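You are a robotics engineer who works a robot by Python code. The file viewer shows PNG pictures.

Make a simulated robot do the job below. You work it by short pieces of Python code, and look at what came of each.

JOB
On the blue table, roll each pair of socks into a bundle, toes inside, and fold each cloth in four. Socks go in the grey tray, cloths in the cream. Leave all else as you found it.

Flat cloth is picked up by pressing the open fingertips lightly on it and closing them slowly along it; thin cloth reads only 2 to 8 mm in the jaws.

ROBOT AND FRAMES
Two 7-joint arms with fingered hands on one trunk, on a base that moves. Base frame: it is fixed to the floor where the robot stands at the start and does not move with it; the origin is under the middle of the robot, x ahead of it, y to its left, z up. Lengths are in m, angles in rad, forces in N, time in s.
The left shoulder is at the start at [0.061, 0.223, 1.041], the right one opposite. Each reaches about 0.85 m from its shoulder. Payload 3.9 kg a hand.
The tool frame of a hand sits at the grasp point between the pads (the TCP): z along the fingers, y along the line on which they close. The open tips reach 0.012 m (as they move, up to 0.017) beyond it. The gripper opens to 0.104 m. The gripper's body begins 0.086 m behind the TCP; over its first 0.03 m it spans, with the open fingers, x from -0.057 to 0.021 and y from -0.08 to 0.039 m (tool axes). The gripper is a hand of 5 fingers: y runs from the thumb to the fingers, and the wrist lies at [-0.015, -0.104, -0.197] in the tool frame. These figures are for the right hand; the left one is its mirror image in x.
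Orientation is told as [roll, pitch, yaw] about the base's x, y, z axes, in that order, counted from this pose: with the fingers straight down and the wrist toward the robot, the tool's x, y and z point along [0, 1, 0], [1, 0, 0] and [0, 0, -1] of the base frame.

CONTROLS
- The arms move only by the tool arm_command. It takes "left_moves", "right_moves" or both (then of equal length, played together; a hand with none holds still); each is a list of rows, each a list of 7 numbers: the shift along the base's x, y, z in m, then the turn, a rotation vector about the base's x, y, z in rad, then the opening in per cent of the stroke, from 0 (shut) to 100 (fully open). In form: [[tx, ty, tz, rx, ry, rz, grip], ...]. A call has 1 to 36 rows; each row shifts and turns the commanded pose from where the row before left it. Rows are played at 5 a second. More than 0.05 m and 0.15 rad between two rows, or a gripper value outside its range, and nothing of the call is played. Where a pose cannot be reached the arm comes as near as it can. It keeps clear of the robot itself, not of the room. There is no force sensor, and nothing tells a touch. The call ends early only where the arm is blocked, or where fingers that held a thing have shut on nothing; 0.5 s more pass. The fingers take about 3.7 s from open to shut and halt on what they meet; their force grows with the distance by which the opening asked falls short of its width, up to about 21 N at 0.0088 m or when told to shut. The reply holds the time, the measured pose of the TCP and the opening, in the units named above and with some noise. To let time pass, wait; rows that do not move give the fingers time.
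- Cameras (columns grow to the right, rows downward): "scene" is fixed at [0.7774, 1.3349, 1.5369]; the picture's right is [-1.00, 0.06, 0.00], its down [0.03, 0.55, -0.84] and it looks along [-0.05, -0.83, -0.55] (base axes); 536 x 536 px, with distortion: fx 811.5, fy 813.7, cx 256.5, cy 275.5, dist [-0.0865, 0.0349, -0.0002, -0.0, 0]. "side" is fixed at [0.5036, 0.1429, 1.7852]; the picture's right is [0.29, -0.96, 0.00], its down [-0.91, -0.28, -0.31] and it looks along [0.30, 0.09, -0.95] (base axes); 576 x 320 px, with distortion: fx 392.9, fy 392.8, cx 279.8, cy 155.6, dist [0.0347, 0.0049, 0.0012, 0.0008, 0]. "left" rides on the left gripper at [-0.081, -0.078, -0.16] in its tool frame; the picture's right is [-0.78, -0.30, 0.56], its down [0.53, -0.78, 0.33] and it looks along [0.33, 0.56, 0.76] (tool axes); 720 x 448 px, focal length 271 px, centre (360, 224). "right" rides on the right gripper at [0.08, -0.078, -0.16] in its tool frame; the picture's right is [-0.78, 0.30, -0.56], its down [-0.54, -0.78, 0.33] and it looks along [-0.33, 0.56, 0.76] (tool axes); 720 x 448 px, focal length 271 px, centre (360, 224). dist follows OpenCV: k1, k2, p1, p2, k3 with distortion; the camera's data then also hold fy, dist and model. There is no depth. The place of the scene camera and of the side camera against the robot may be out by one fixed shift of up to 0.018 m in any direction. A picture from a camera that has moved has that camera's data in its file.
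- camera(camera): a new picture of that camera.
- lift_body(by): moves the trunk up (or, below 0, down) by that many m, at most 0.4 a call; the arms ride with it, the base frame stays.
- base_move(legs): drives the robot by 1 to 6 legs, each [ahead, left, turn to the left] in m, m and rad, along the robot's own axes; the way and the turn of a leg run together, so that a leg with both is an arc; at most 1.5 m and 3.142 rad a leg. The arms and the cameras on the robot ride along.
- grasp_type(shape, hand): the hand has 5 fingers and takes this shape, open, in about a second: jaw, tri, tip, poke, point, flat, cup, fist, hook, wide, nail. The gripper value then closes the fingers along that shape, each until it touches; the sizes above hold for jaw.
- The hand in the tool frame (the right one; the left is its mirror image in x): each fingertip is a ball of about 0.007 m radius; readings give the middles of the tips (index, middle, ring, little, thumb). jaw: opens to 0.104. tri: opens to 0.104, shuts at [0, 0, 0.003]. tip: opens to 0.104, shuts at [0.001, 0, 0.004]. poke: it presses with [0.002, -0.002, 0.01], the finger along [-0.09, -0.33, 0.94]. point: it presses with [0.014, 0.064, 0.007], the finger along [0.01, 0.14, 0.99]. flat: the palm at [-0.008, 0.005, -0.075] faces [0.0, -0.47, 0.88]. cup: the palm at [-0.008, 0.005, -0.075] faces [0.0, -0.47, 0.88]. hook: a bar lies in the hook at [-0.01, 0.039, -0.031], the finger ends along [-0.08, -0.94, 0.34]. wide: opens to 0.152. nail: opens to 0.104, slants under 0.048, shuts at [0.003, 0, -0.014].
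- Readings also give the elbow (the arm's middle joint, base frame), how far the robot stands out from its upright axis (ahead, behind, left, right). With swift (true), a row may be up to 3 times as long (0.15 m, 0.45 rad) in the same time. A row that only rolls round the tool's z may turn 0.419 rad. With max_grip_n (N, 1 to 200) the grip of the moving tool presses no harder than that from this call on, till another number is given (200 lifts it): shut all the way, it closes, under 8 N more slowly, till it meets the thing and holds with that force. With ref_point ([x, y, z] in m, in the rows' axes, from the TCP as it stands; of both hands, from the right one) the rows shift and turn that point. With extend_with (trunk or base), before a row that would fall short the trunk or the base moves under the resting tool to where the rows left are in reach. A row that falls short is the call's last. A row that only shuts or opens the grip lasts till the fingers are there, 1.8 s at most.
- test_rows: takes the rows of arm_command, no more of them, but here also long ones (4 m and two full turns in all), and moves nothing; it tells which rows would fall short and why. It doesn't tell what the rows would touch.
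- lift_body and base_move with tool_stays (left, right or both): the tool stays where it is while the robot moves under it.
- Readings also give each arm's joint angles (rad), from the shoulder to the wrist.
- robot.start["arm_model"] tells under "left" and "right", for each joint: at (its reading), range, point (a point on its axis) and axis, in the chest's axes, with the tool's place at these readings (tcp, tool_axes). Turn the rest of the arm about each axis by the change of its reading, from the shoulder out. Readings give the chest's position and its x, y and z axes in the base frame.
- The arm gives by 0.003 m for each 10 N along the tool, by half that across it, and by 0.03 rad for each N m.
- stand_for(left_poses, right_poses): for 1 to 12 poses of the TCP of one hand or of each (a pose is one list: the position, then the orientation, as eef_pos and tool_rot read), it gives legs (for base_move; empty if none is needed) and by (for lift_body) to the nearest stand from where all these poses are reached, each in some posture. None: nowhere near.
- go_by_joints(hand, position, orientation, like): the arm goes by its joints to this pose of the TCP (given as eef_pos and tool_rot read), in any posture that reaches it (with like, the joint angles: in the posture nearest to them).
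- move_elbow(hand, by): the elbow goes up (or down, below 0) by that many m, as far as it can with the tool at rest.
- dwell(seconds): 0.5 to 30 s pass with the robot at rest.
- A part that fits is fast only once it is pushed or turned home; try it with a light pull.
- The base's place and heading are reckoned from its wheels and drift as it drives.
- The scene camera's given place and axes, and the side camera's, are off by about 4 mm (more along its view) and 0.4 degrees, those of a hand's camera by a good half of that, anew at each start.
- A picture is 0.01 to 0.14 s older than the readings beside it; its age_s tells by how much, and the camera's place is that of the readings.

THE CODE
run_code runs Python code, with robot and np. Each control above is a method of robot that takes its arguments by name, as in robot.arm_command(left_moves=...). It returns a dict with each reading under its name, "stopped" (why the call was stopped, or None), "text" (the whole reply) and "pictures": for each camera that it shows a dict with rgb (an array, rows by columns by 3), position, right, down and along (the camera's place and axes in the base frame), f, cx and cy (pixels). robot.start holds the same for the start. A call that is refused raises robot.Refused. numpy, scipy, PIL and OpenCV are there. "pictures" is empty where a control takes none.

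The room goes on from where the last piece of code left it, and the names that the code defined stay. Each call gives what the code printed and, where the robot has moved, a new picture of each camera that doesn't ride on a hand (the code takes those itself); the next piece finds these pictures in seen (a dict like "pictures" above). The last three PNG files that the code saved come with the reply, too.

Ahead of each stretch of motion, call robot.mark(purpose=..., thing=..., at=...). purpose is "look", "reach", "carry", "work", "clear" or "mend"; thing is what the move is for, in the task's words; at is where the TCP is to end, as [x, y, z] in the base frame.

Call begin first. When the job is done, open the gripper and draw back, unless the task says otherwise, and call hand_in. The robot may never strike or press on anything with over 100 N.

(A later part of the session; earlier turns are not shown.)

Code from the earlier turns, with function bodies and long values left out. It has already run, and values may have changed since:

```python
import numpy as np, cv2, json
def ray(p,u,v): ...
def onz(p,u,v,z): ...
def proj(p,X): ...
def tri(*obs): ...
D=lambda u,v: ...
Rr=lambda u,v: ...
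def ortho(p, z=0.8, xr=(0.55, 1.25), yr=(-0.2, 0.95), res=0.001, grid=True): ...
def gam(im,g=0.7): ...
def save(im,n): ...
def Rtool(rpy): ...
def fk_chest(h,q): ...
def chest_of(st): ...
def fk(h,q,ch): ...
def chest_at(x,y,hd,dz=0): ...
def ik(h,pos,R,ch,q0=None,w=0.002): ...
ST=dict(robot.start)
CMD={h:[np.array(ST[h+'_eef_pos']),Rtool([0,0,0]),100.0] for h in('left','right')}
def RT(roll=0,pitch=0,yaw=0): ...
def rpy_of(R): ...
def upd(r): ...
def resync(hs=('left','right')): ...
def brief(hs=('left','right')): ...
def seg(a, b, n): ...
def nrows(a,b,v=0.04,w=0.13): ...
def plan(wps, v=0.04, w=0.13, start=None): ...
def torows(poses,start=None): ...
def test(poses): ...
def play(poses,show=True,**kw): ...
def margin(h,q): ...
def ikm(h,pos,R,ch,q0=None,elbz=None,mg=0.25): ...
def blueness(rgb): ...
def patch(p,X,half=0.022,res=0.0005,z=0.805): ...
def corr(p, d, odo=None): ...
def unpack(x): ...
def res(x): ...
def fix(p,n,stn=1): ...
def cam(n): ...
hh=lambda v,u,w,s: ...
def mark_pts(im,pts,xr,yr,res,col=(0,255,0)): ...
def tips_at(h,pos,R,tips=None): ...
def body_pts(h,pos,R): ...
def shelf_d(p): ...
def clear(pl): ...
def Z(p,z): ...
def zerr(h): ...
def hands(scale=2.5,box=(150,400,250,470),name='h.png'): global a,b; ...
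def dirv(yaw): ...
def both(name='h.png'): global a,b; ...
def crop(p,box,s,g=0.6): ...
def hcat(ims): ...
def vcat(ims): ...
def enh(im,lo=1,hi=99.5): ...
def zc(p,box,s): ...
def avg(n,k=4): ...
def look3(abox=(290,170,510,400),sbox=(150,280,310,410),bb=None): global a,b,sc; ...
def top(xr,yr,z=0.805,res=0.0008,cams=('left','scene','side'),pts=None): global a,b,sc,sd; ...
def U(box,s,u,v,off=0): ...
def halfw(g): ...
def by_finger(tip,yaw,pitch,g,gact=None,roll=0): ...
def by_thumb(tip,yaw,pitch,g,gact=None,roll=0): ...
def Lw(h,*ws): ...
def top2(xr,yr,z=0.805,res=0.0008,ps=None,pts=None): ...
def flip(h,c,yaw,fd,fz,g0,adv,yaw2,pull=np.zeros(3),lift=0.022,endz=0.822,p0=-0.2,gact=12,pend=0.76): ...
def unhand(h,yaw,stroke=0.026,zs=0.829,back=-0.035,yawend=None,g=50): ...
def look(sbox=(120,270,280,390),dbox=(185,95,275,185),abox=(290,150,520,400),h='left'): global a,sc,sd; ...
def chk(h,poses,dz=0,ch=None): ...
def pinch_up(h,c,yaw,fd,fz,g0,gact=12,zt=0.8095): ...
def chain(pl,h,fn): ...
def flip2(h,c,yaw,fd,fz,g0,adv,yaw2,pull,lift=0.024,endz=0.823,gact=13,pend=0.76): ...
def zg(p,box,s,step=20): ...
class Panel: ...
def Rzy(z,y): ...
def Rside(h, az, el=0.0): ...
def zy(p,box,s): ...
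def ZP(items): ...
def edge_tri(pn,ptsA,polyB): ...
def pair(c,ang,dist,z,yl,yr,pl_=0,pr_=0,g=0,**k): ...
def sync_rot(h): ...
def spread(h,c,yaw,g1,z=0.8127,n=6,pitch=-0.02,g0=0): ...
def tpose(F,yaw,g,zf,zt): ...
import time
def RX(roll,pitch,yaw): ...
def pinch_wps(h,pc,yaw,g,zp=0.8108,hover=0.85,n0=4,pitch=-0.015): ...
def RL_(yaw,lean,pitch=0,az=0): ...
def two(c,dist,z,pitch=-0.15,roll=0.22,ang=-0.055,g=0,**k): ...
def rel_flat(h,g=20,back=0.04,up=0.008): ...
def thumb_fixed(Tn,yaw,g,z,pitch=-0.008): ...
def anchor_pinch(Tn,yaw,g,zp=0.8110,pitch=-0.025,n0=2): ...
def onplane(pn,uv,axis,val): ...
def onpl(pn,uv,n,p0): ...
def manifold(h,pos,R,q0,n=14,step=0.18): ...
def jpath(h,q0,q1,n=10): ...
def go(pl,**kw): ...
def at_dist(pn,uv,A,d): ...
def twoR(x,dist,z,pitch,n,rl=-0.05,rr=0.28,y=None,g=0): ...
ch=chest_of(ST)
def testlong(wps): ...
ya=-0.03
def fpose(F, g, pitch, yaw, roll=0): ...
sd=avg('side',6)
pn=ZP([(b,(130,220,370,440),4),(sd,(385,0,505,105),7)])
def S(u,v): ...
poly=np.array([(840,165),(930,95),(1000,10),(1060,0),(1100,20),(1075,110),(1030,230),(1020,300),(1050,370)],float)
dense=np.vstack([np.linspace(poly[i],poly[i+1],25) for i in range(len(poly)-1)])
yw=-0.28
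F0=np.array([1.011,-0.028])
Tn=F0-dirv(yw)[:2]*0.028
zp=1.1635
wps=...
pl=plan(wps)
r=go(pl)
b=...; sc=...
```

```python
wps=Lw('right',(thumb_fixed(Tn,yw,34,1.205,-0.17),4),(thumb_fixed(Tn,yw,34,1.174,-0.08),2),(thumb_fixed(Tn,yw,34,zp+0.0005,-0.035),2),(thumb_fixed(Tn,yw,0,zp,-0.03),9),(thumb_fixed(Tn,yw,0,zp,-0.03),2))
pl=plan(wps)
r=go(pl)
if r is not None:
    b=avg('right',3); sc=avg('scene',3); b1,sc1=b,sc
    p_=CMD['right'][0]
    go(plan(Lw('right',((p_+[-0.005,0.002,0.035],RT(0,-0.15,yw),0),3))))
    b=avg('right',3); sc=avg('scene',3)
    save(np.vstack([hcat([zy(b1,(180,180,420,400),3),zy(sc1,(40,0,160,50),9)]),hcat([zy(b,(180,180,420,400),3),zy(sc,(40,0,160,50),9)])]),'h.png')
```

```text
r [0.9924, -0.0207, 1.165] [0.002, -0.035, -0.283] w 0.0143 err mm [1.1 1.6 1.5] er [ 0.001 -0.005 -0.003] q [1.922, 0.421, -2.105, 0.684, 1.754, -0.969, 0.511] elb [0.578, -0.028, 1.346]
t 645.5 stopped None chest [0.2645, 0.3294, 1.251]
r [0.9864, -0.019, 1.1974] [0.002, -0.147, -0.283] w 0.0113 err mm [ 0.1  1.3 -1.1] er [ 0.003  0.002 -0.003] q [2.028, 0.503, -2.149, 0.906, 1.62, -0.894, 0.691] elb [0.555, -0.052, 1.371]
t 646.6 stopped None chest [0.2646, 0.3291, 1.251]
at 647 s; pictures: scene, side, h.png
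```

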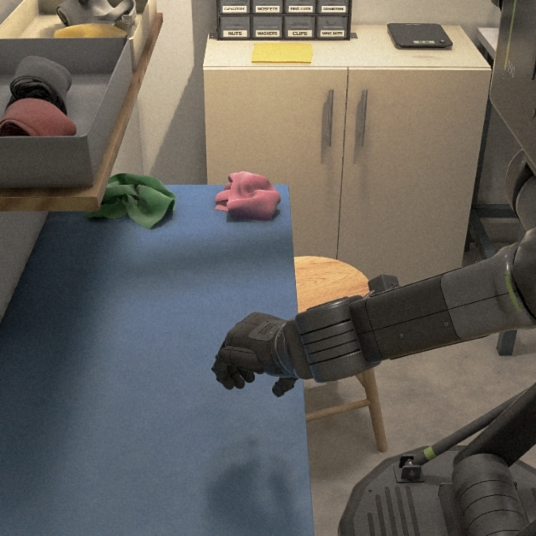

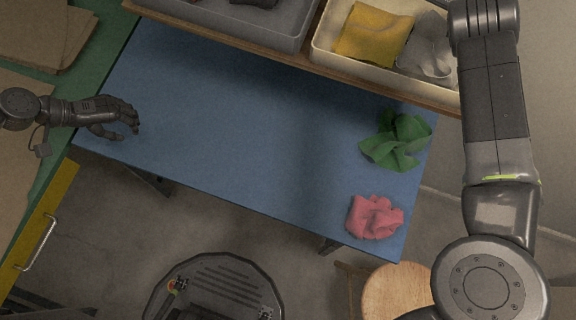

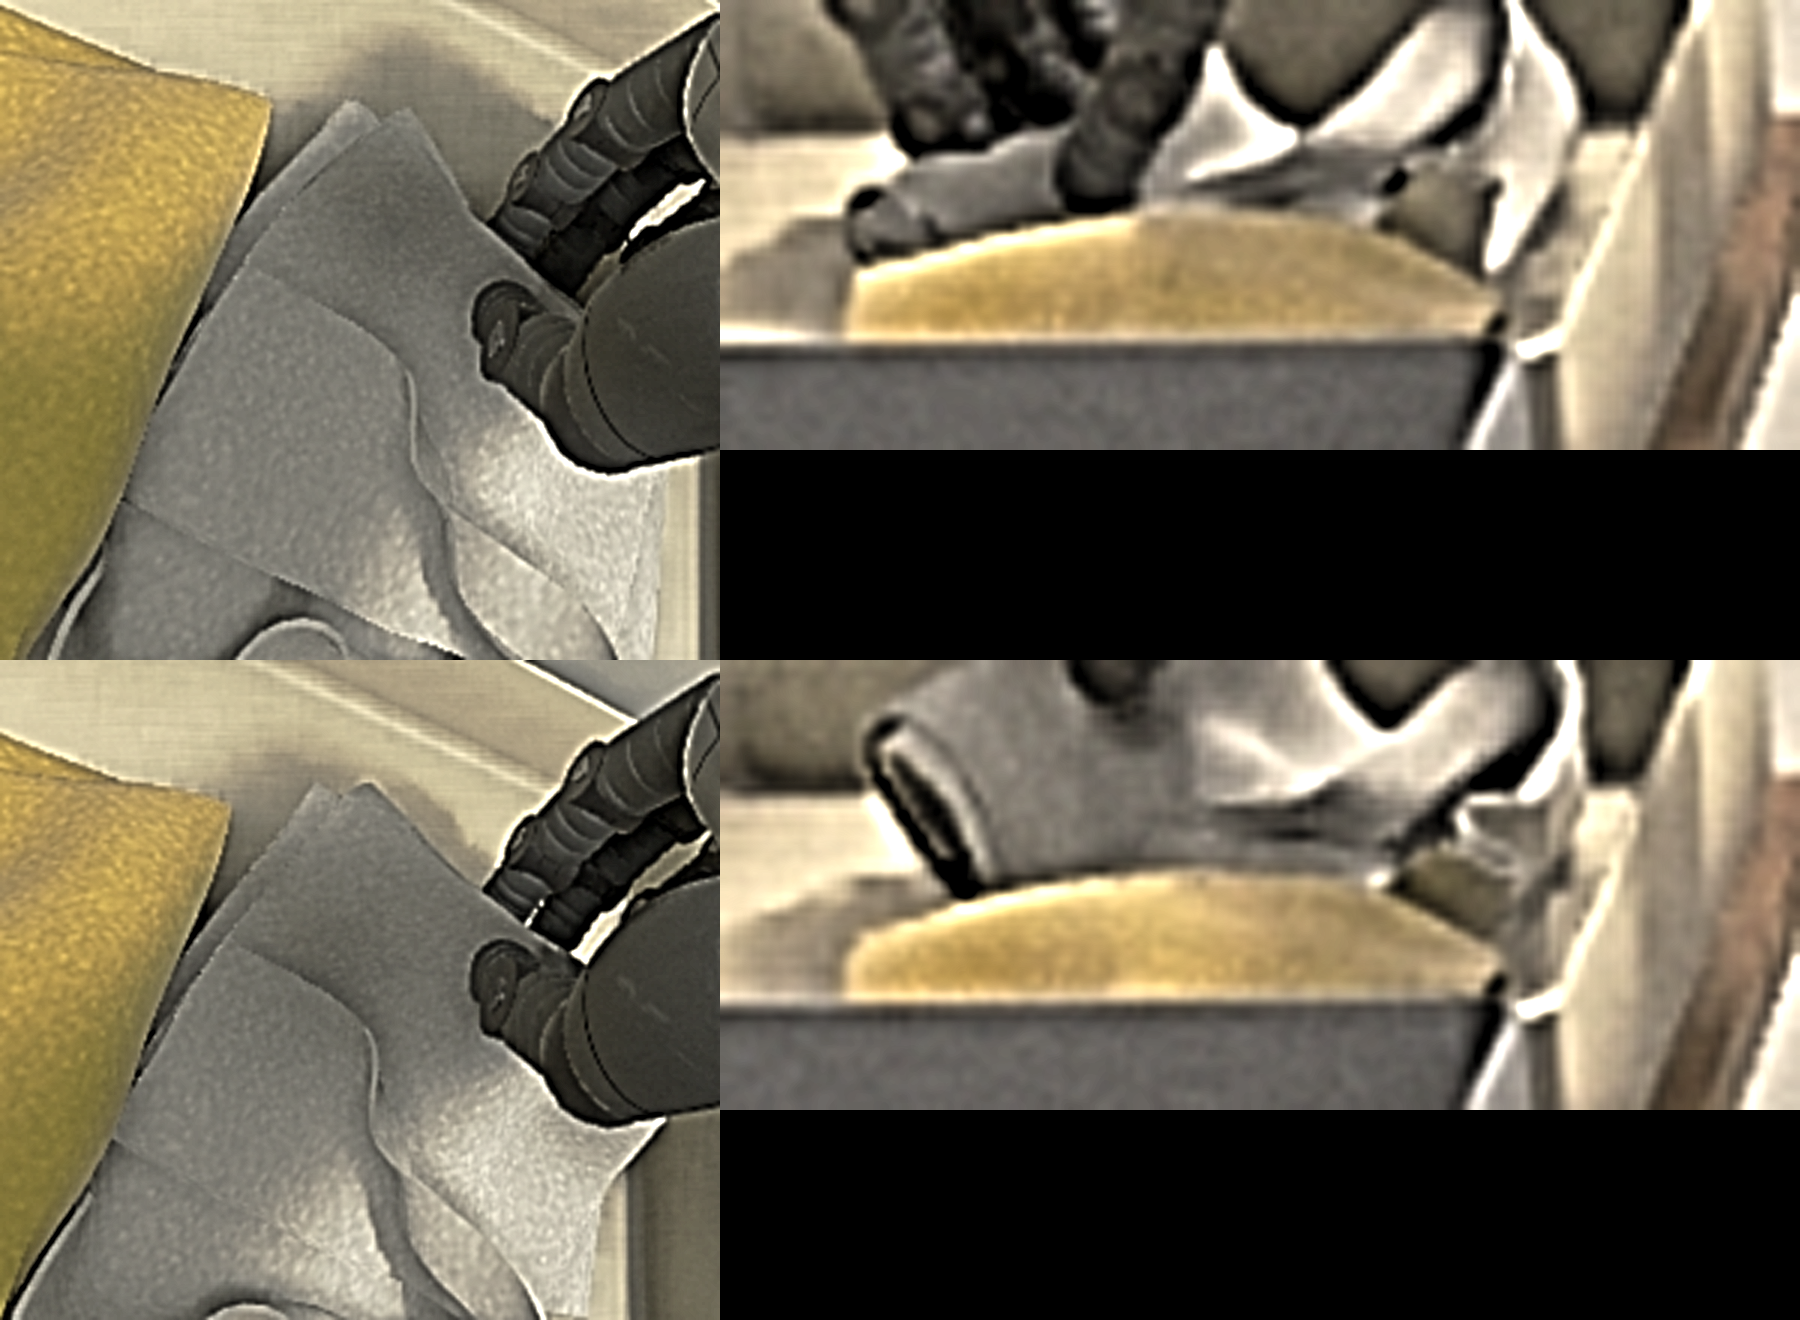

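```python
robot.mark(purpose='mend',thing='white cloth',at=[0.92,-0.02,1.34])
go(plan(Lw('right',(((0.965,-0.02,1.26),RT(0,-0.22,-0.18),0),3),(((0.925,-0.02,1.34),RT(0,-0.22,-0.05),0),3)))); time.sleep(1.5)
sc=avg('scene',4); sd=avg('side',4); b=avg('right',4)
pn=ZP([(b,(180,190,420,420),4),(sd,(385,0,525,115),6)]); save(zy(sc,(40,0,160,50),12),'f.png')
```

```text
r [0.9252, -0.0201, 1.3396] [0.004, -0.223, -0.052] w 0.0086 err mm [ 0.2 -0.1 -0.4] er [ 0.004 -0.003 -0.001] q [2.264, 0.66, -1.998, 1.047, 1.724, -1.035, 0.38] elb [0.497, -0.093, 1.416]
t 648.3 stopped None chest [0.2641, 0.3287, 1.2502]
at 651 s; pictures: scene, side, h.png, f.png
```

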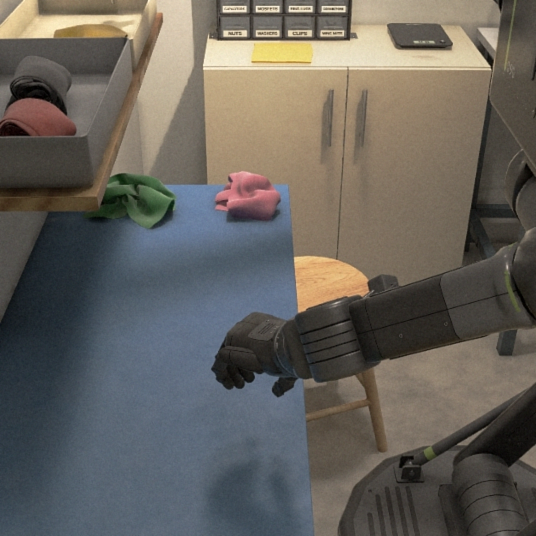

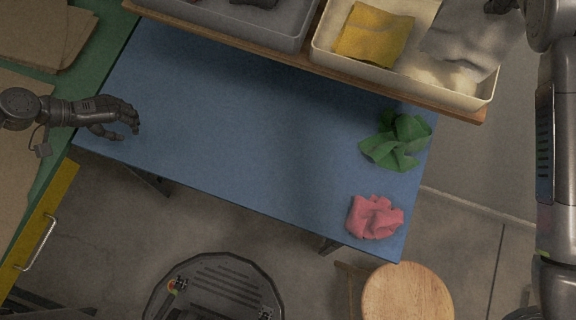

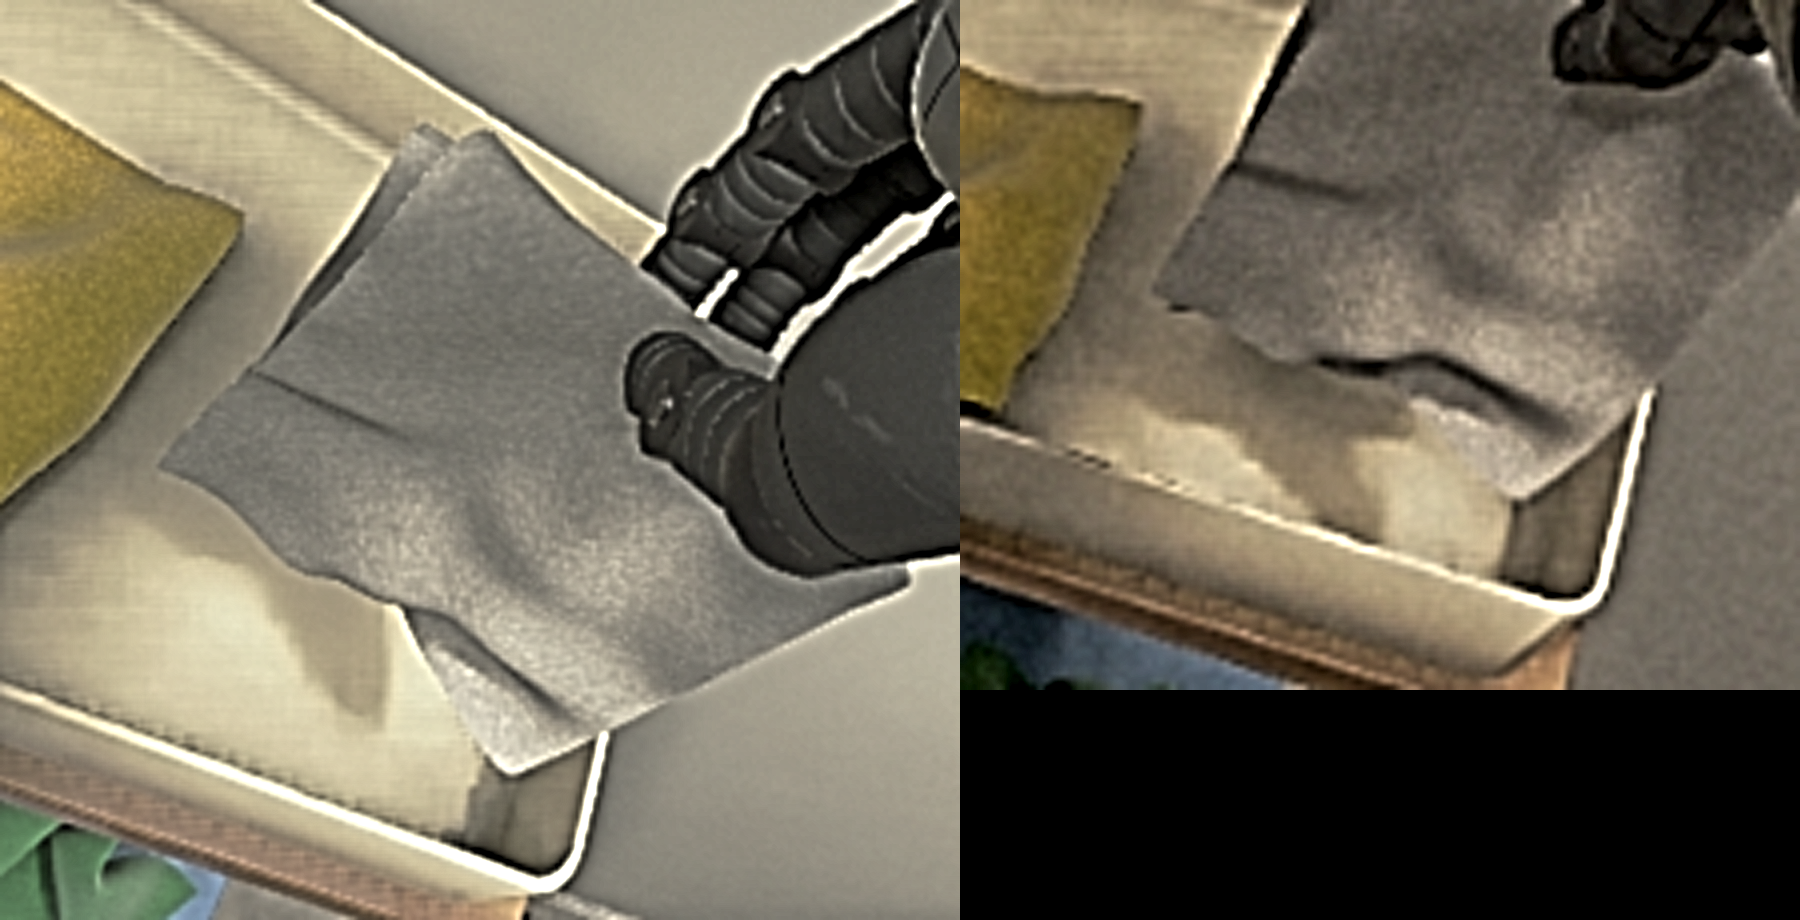

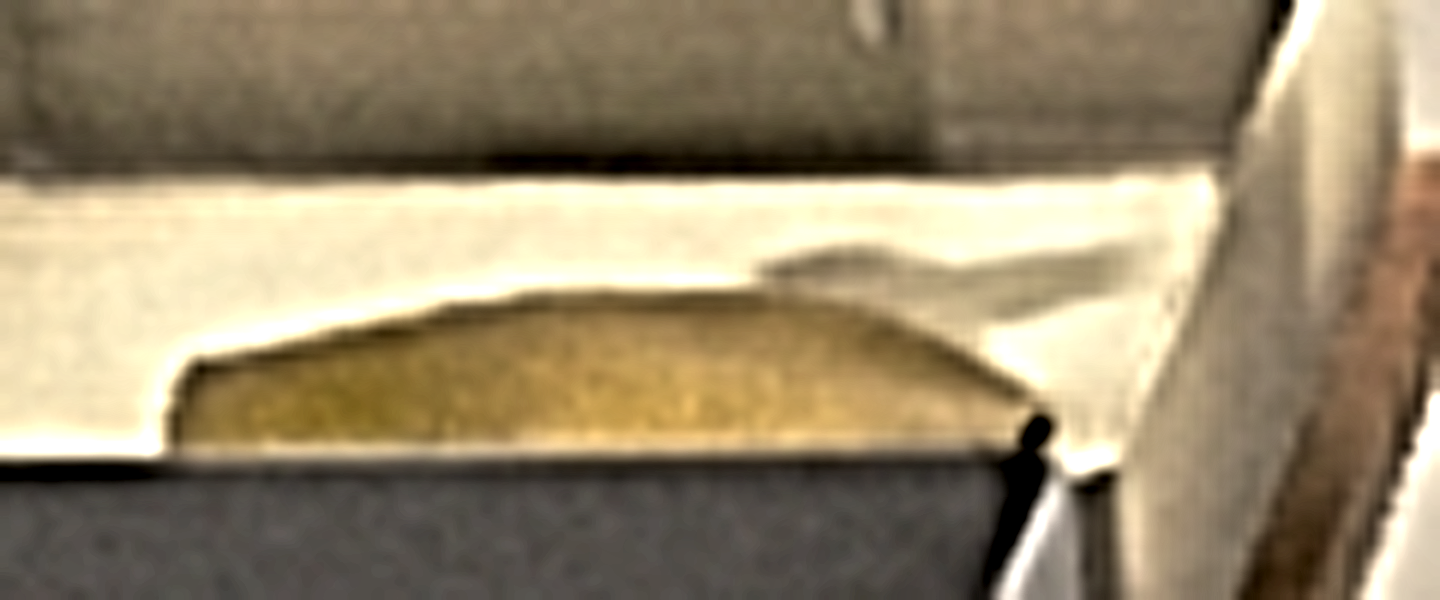

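```python
print(pn.tri((160,466),(1153,293)),pn.tri((512,773),(1520,500)))
robot.mark(purpose='carry',thing='white cloth',at=[0.91,-0.02,1.30])
go(plan(Lw('right',(((0.91,-0.02,1.302),RT(0,-0.1,-0.05),0),3)))); time.sleep(1.5)
sc=avg('scene',6); sd=avg('side',4); b=avg('right',4)
pn=ZP([(b,(180,190,420,420),4),(sd,(385,0,525,115),6)]); save(zy(sc,(60,0,180,50),12),'f.png')
```

```text
(array([0.925 , 0.0355, 1.2034]), [0.001, 0.001]) (array([ 0.8872, -0.0699,  1.2071]), [0.0001, 0.0001])
r [0.9103, -0.0194, 1.3014] [0.002, -0.103, -0.052] w 0.0076 err mm [ 0.3  0.6 -0.6] er [ 0.002 -0.003 -0.002] q [2.244, 0.67, -2.032, 1.075, 1.77, -1.096, 0.377] elb [0.499, -0.096, 1.41]
t 651.6 stopped None chest [0.2644, 0.3288, 1.25]
at 652 s; pictures: scene, side, h.png, f.png
```

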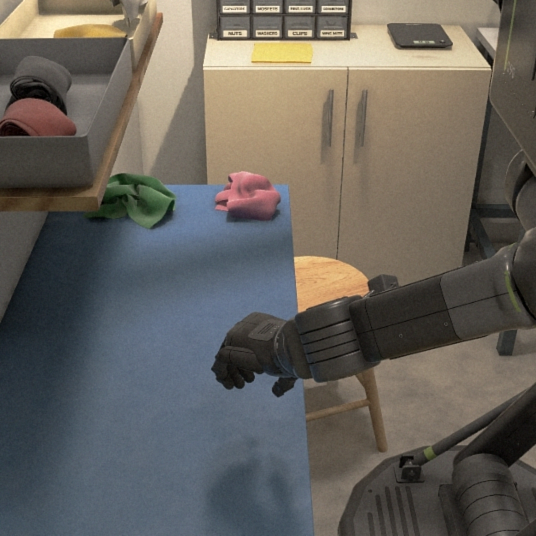

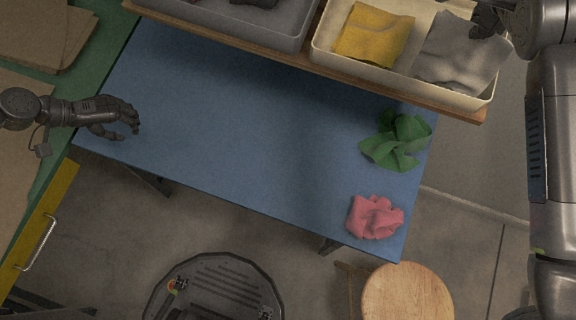

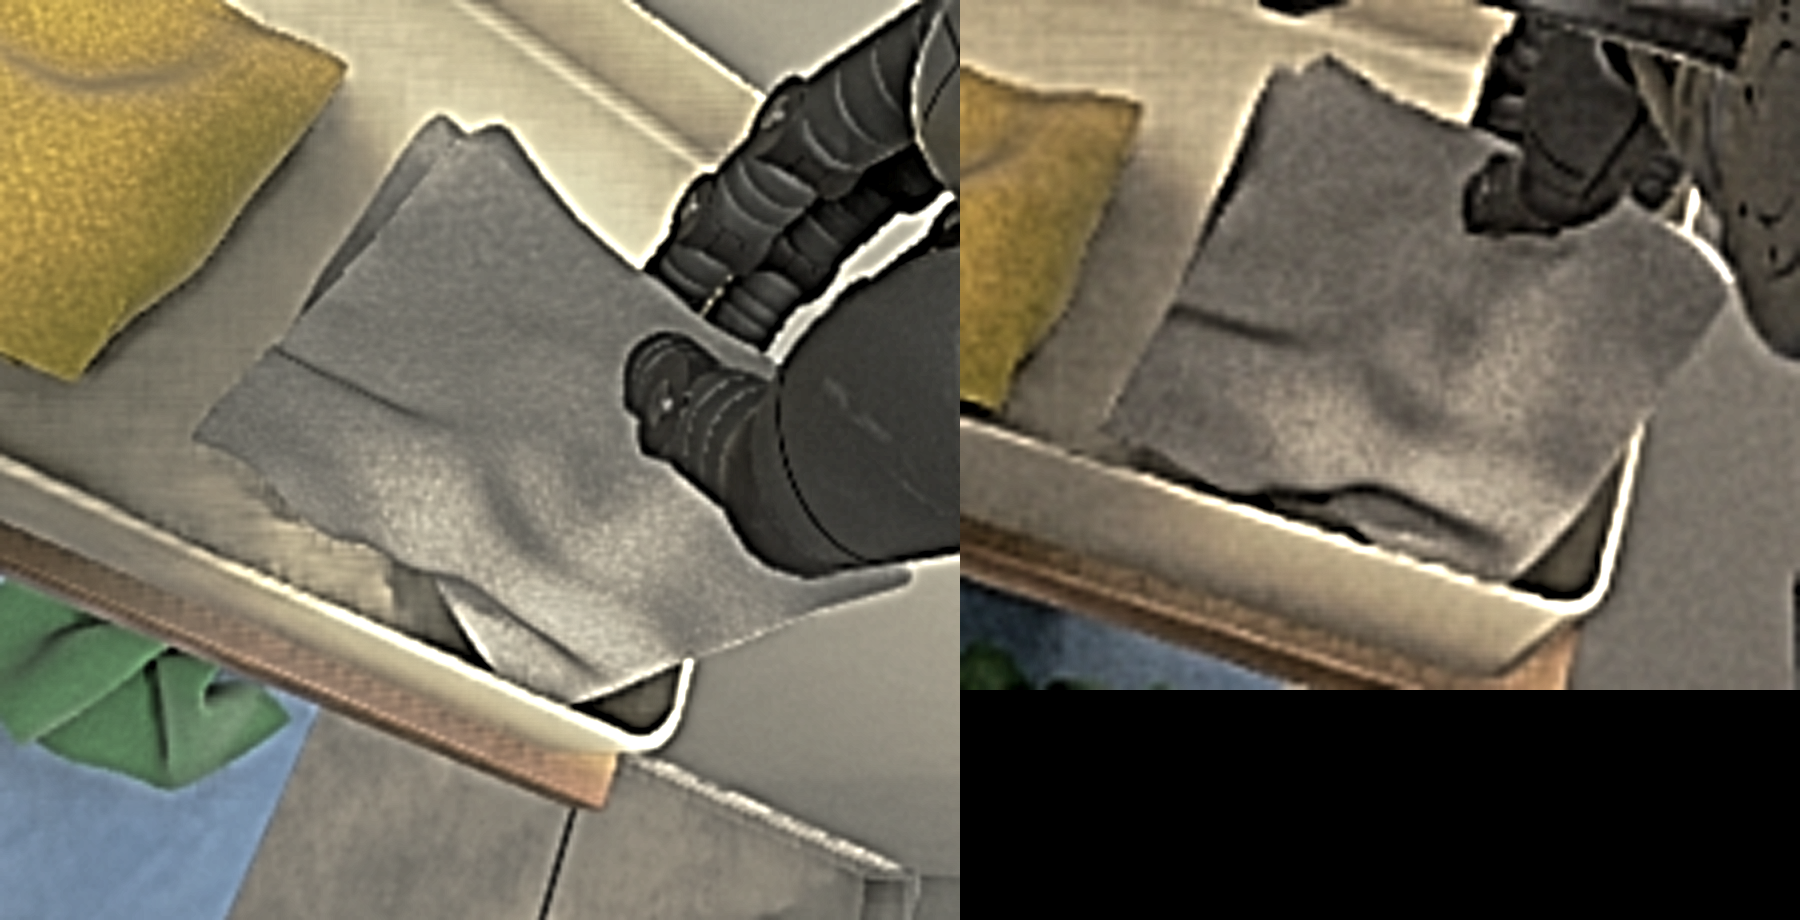

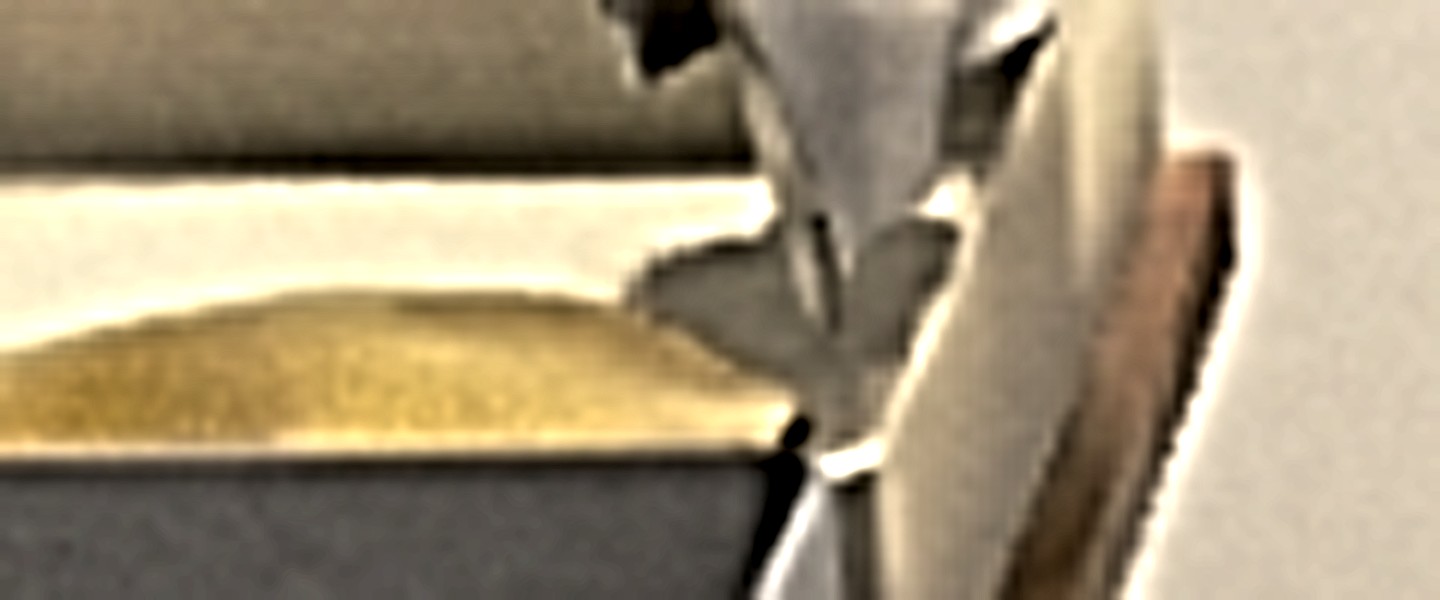

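```python
def simq(h,pl_):
    qq=np.array(ST[h+'_joint angles']); out=[]
    for p_,R_,g_ in pl_:
        qq,e,pts=ikm(h,p_,R_,ch,q0=qq); out.append(qq.round(2))
    return out
ch=chest_of(ST); print(ST['left_joint angles'])
yw=-0.35
wps=[{'right':((0.885,-0.01,1.37),RT(0,-0.2,-0.05),0),'left':(None,None,None),'n':2},
     {'right':((0.80,0.05,1.365),RT(0,-0.2,-0.1),0),'n':3},
     {'right':((0.76,0.20,1.22),RT(0,-0.15,-0.25),0),'left':((0.75,0.50,0.95),RT(-0.75,-0.05,-0.6),22),'n':5},
     {'right':((0.745,0.28,1.11),RT(0,-0.1,yw),0),'left':((0.785,0.395,0.99),RT(-1.35,0,yw),22),'n':5}]
pl=plan(wps); clear(pl); print(robot.test_rows(**torows(pl))['text'][:300])
for q_ in simq('left',pl['left'])[5::2]: print(q_)
lay=Lw('left',(((0.745,0.285,0.985),RT(-1.35,0,yw),22),3),(((0.70,0.37,1.04),RT(-1.35,0,yw),22),3),(((0.78,0.34,0.95),RT(-1.35,0,yw),22),3),(((0.90,0.30,0.868),RT(-1.35,0,yw),22),3),(((0.925,0.37,0.88),RT(-1.35,0,yw),22),3))
pl2=plan(wps+lay); print(len(pl2['left'])); print(robot.test_rows(**torows(pl2))['text'][:300])
```

```text
[1.641, 1.253, -2.267, 1.765, -0.471, 0.344, 1.92]
left rows 16 shelf clearance 0.103 at 15 body over table 0.120
right rows 16 shelf clearance 0.075 at 12 body over table 0.333
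every row is in reach
left fingertips at the last pose, as now bent (base frame): [[0.799, 0.386, 0.995], [0.801, 0.39, 0.979], [0.804, 0.397, 0.963], [0.811, 0.41, 0.951], [0.765, 0.401, 0.989]]
right fingertips at the last pose, as now bent (base frame): [[0.758, 0.282, 1.106], [0.752, 0.266, 1.10
[ 1.65  1.2  -2.27  1.73 -0.42  0.38  2.  ]
[ 1.65  1.11 -2.25  1.66 -0.31  0.47  2.13]
[ 1.63  1.02 -2.22  1.58 -0.2   0.56  2.25]
[ 1.55  0.96 -2.14  1.51 -0.04  0.62  2.31]
[ 1.41  0.9  -2.01  1.46  0.16  0.64  2.32]
[ 1.27  0.83 -1.87  1.43  0.35  0.63  2.31]
33
left hand would fall short: row 30, 31, 32, 33 (row 30: the arm is stretched; short by 0.027 m and 0.0 rad; the last pose is in reach with the trunk moved by -0.15 m; with extend_with the robot looks for a place from which the rows are in reach)
left fingertips at the last pose, as now bent (base fr
at 652 s; pictures: scene, side
```

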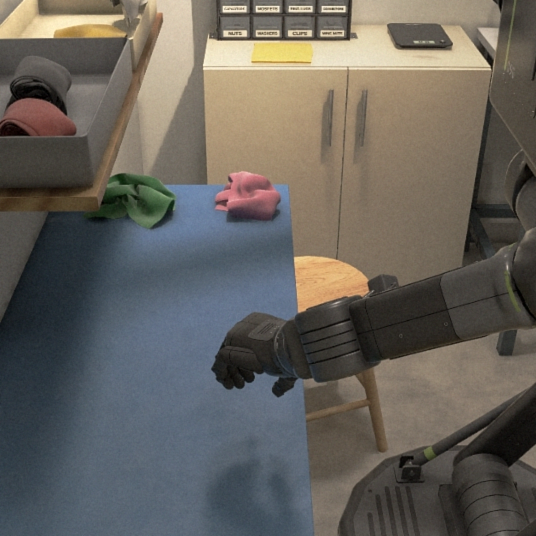

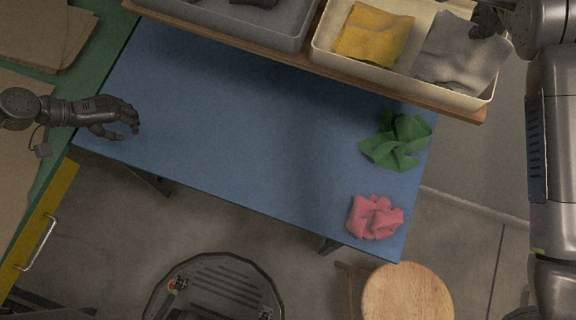

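```python
for y2,roll in ((0.1,-1.35),(0.0,-1.35),(0.25,-1.35),(-0.1,-1.35)):
    lay=Lw('left',(((0.745,0.285,0.985),RT(-1.35,0,yw),22),1),(((0.705,0.40,1.04),RT(roll,0,y2),22),1),(((0.78,0.40+0.075*y2,0.95),RT(roll,0,y2),22),1),(((0.91,0.40+0.2*y2,0.868),RT(roll,0,y2),22),1),(((0.905,0.48+0.2*y2,0.88),RT(roll,0,y2),22),1))
    pl2=plan([dict(w,n=1) for w in wps]+lay,v=0.048,w=0.145); print(y2,len(pl2['left']),robot.test_rows(**torows(pl2))['text'].split('\n')[0][:250])
    print(simq('left',pl2['left'])[-1])
```

```text
0.1 31 every row is in reach
[ 0.83  0.64 -1.29  0.8   0.13  0.67  2.35]
0.0 30 every row is in reach
[ 0.92  0.56 -1.47  0.66  0.2   0.8   2.36]
0.25 32 every row is in reach
[ 0.66  0.7  -1.02  0.96  0.02  0.5   2.35]
-0.1 30 every row is in reach
[ 1.    0.44 -1.66  0.45  0.31  0.98  2.38]
at 652 s; pictures: scene, side
```

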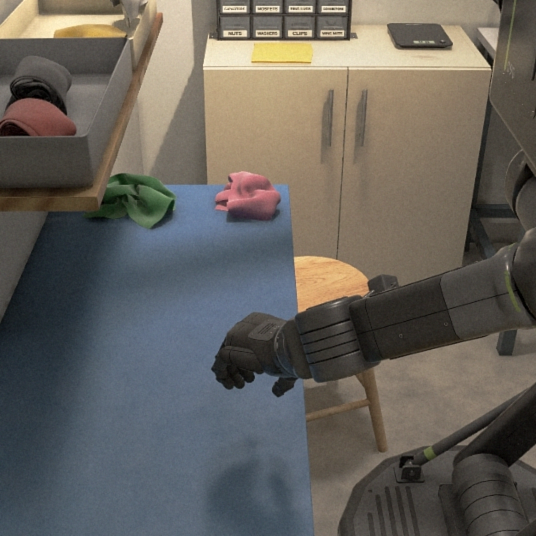

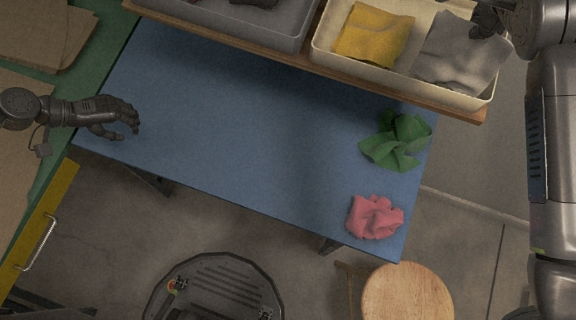

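```python
yw=-0.05
wps=[{'right':((0.89,-0.015,1.365),RT(0,-0.2,-0.05),0),'left':(None,None,None),'n':2},
     {'right':((0.80,0.05,1.365),RT(0,-0.2,-0.05),0),'n':3},
     {'right':((0.76,0.20,1.22),RT(0,-0.15,yw),0),'left':((0.735,0.51,0.95),RT(-0.8,-0.05,-0.45),22),'n':5},
     {'right':((0.745,0.29,1.11),RT(0,-0.1,yw),0),'left':((0.75,0.405,0.99),RT(-1.35,0,-0.05),22),'n':5}]
pl=plan(wps); clear(pl)
robot.mark(purpose='mend',thing='white cloth',at=[0.745,0.29,1.11])
go(pl); time.sleep(2); sc=avg('scene',5); sd=avg('side',4); a=avg('left',4); b=avg('right',4)
save(gam(np.vstack([a['rgb'],b['rgb']])),'f.png')
pn=ZP([(sc,(190,100,290,240),6),(a,(370,40,680,380),3)])
```

```text
left rows 17 shelf clearance 0.138 at 16 body over table 0.120
right rows 17 shelf clearance 0.071 at 13 body over table 0.333
l [0.7491, 0.4081, 0.9902] [-1.349, -0.004, -0.052] w 0.0216 err mm [-0.9  3.1  0.2] er [ 0.001 -0.004 -0.002] q [0.78, 1.037, -1.319, 1.834, 0.504, 0.168, 1.97] elb [0.458, 0.815, 1.123]
r [0.7453, 0.29, 1.1089] [0.0, -0.101, -0.052] w 0.0076 err mm [ 0.3  0.  -1.1] er [-0.    -0.001 -0.002] q [2.215, 0.274, -2.105, 2.002, 1.213, -1.119, 1.845] elb [0.551, 0.019, 1.434]
t 656.7 stopped None chest [0.2642, 0.3298, 1.2502]
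at 658 s; pictures: scene, side, f.png, h.png
```

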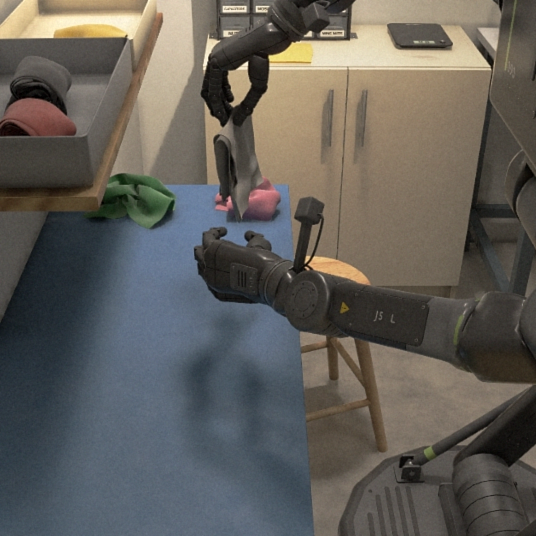

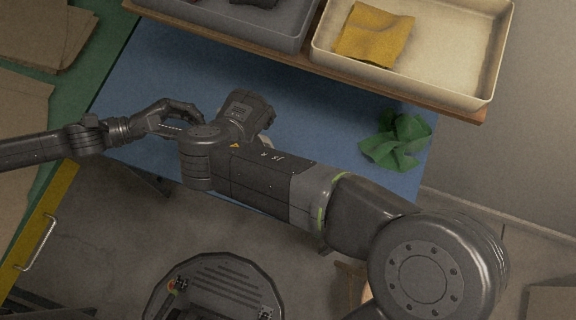

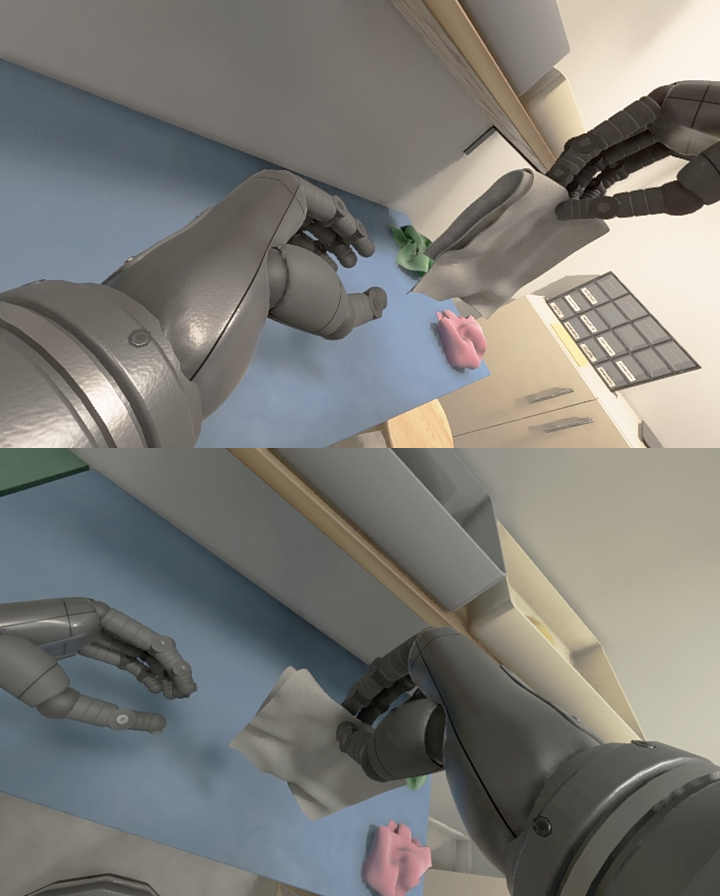

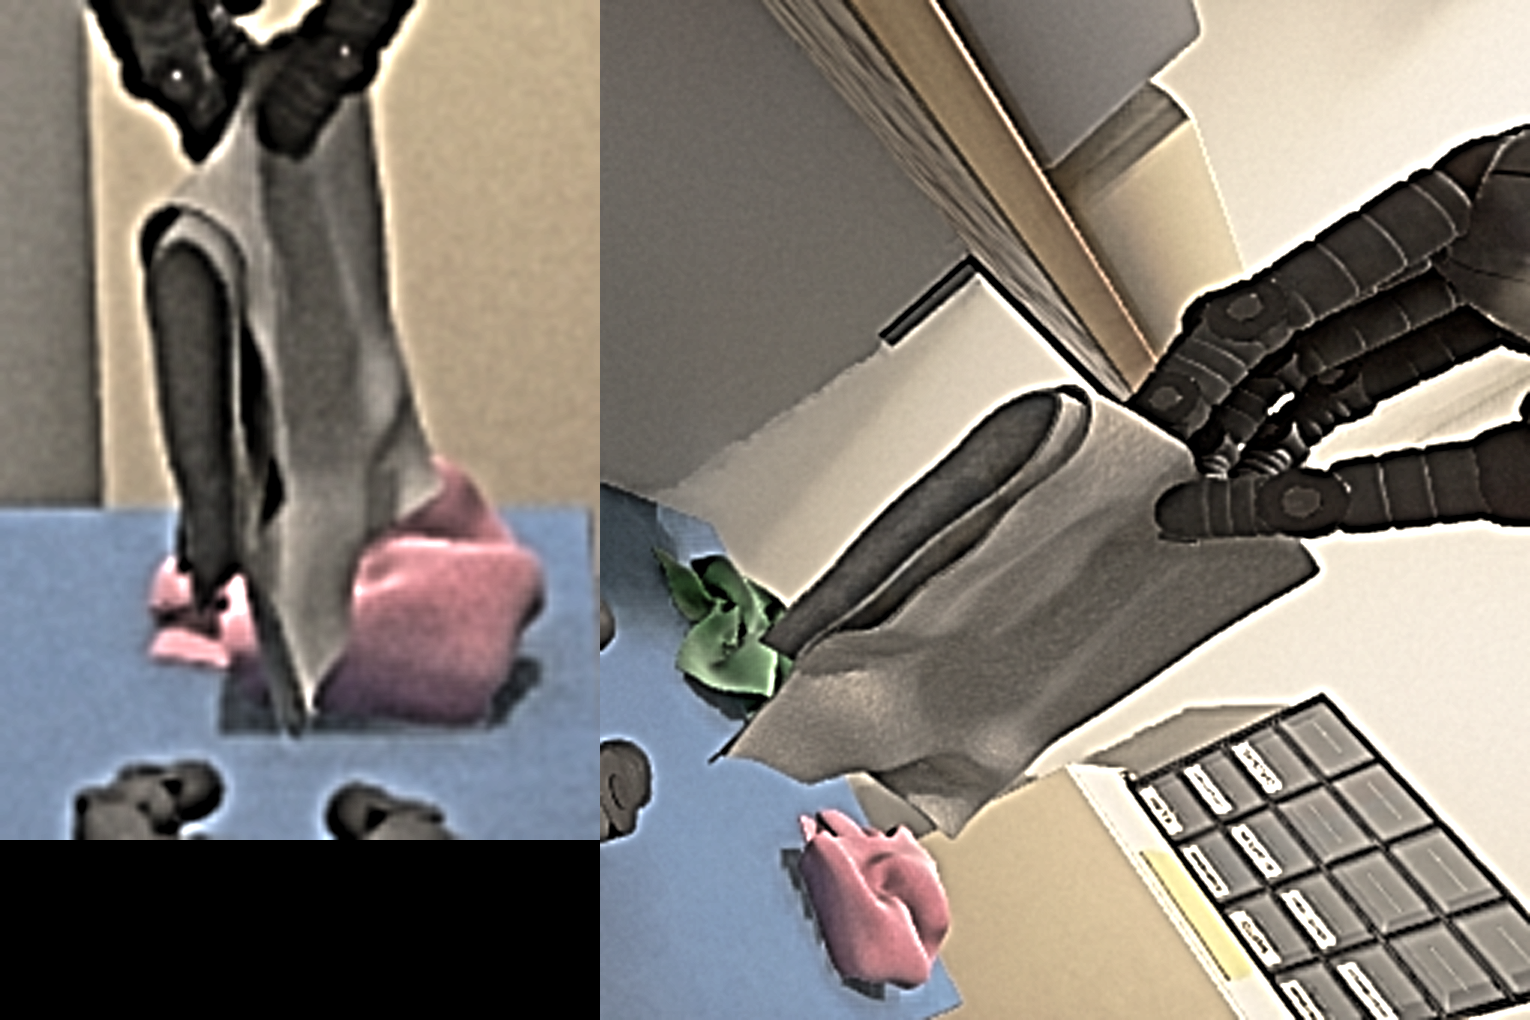

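```python
def B_(u,v): return (b,u,v)
print('front corner outer',tri(pn.pt(310,712),pn.pt(722,753),B_(229,298)))
print('front inner',pn.tri((296,735),(711,762)))
print('rear inner',pn.tri((200,612),(762,642)))
print('front right',tri(pn.pt(437,495),pn.pt(953,836),B_(312,372)))
print('apex',pn.tri((172,205),(1075,385)))
pn2=ZP([(a,(395,220,530,330),6),(b,(220,260,350,385),6)])
```

```text
front corner outer (array([0.7381, 0.3432, 0.9805]), [0.0004, 0.0012, 0.0014])
front inner (array([0.7414, 0.3346, 0.9702]), [0.0001, 0.0001])
rear inner (array([0.7632, 0.3346, 1.0039]), [0.0005, 0.0005])
front right (array([0.7014, 0.2413, 0.9874]), [0.0025, 0.0022, 0.0009])
apex (array([0.7669, 0.3413, 1.108 ]), [0.0005, 0.0005])
at 658 s; pictures: h.png
```

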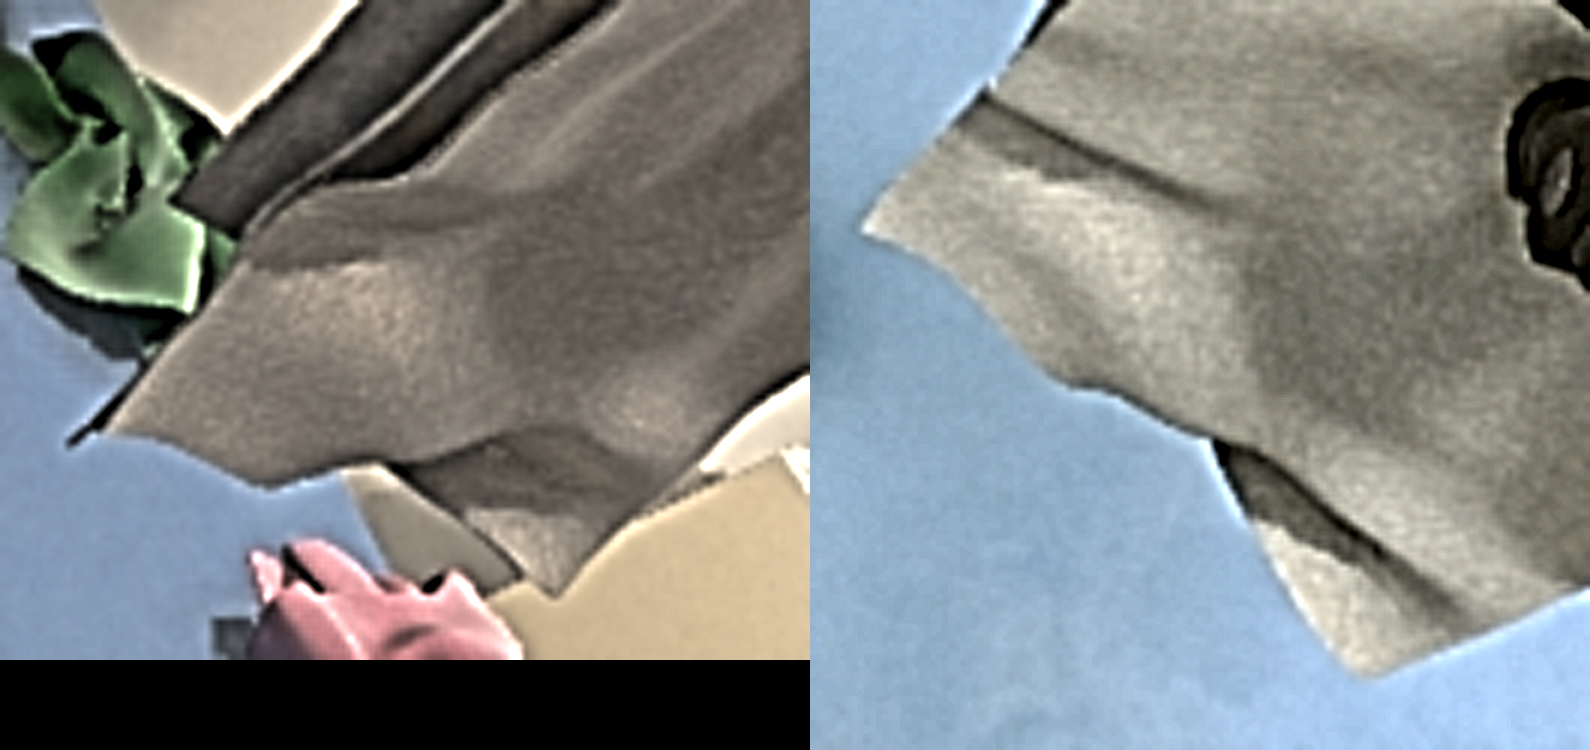

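```python
print(pn2.tri((265,487),(1070,387)),pn2.tri((390,463),(1210,440)))
R=RT(-1.52,0,-0.1)
wps=Lw('left',(((0.741,0.37,0.989),R,22),2),(((0.734,0.298,0.989),R,22),4),(((0.734,0.298,0.989),R,0),6),(((0.734,0.298,0.989),R,0),1))
pl=plan(wps); clear(pl)
robot.mark(purpose='reach',thing='white cloth',at=[0.734,0.298,0.989])
go(pl); sc=avg('scene',4); a=avg('left',3); b=avg('right',3)
pn=ZP([(a,(300,150,560,380),3),(b,(170,200,400,400),4)])
```

```text
(array([0.7274, 0.3032, 0.9801]), [0.0009, 0.0009]) (array([0.725 , 0.2814, 0.9914]), [0.001, 0.001])
left rows 13 shelf clearance 0.144 at 0 body over table 0.124
l [0.7328, 0.3009, 0.9893] [-1.52, -0.003, -0.098] w 0.0135 err mm [-1.2  2.9  0.3] er [-0.    -0.003  0.002] q [0.593, 0.733, -1.148, 1.777, 0.548, 0.113, 1.822] elb [0.472, 0.748, 1.043]
t 661.4 stopped None chest [0.2643, 0.3291, 1.2502]
at 662 s; pictures: scene, side, h.png
```

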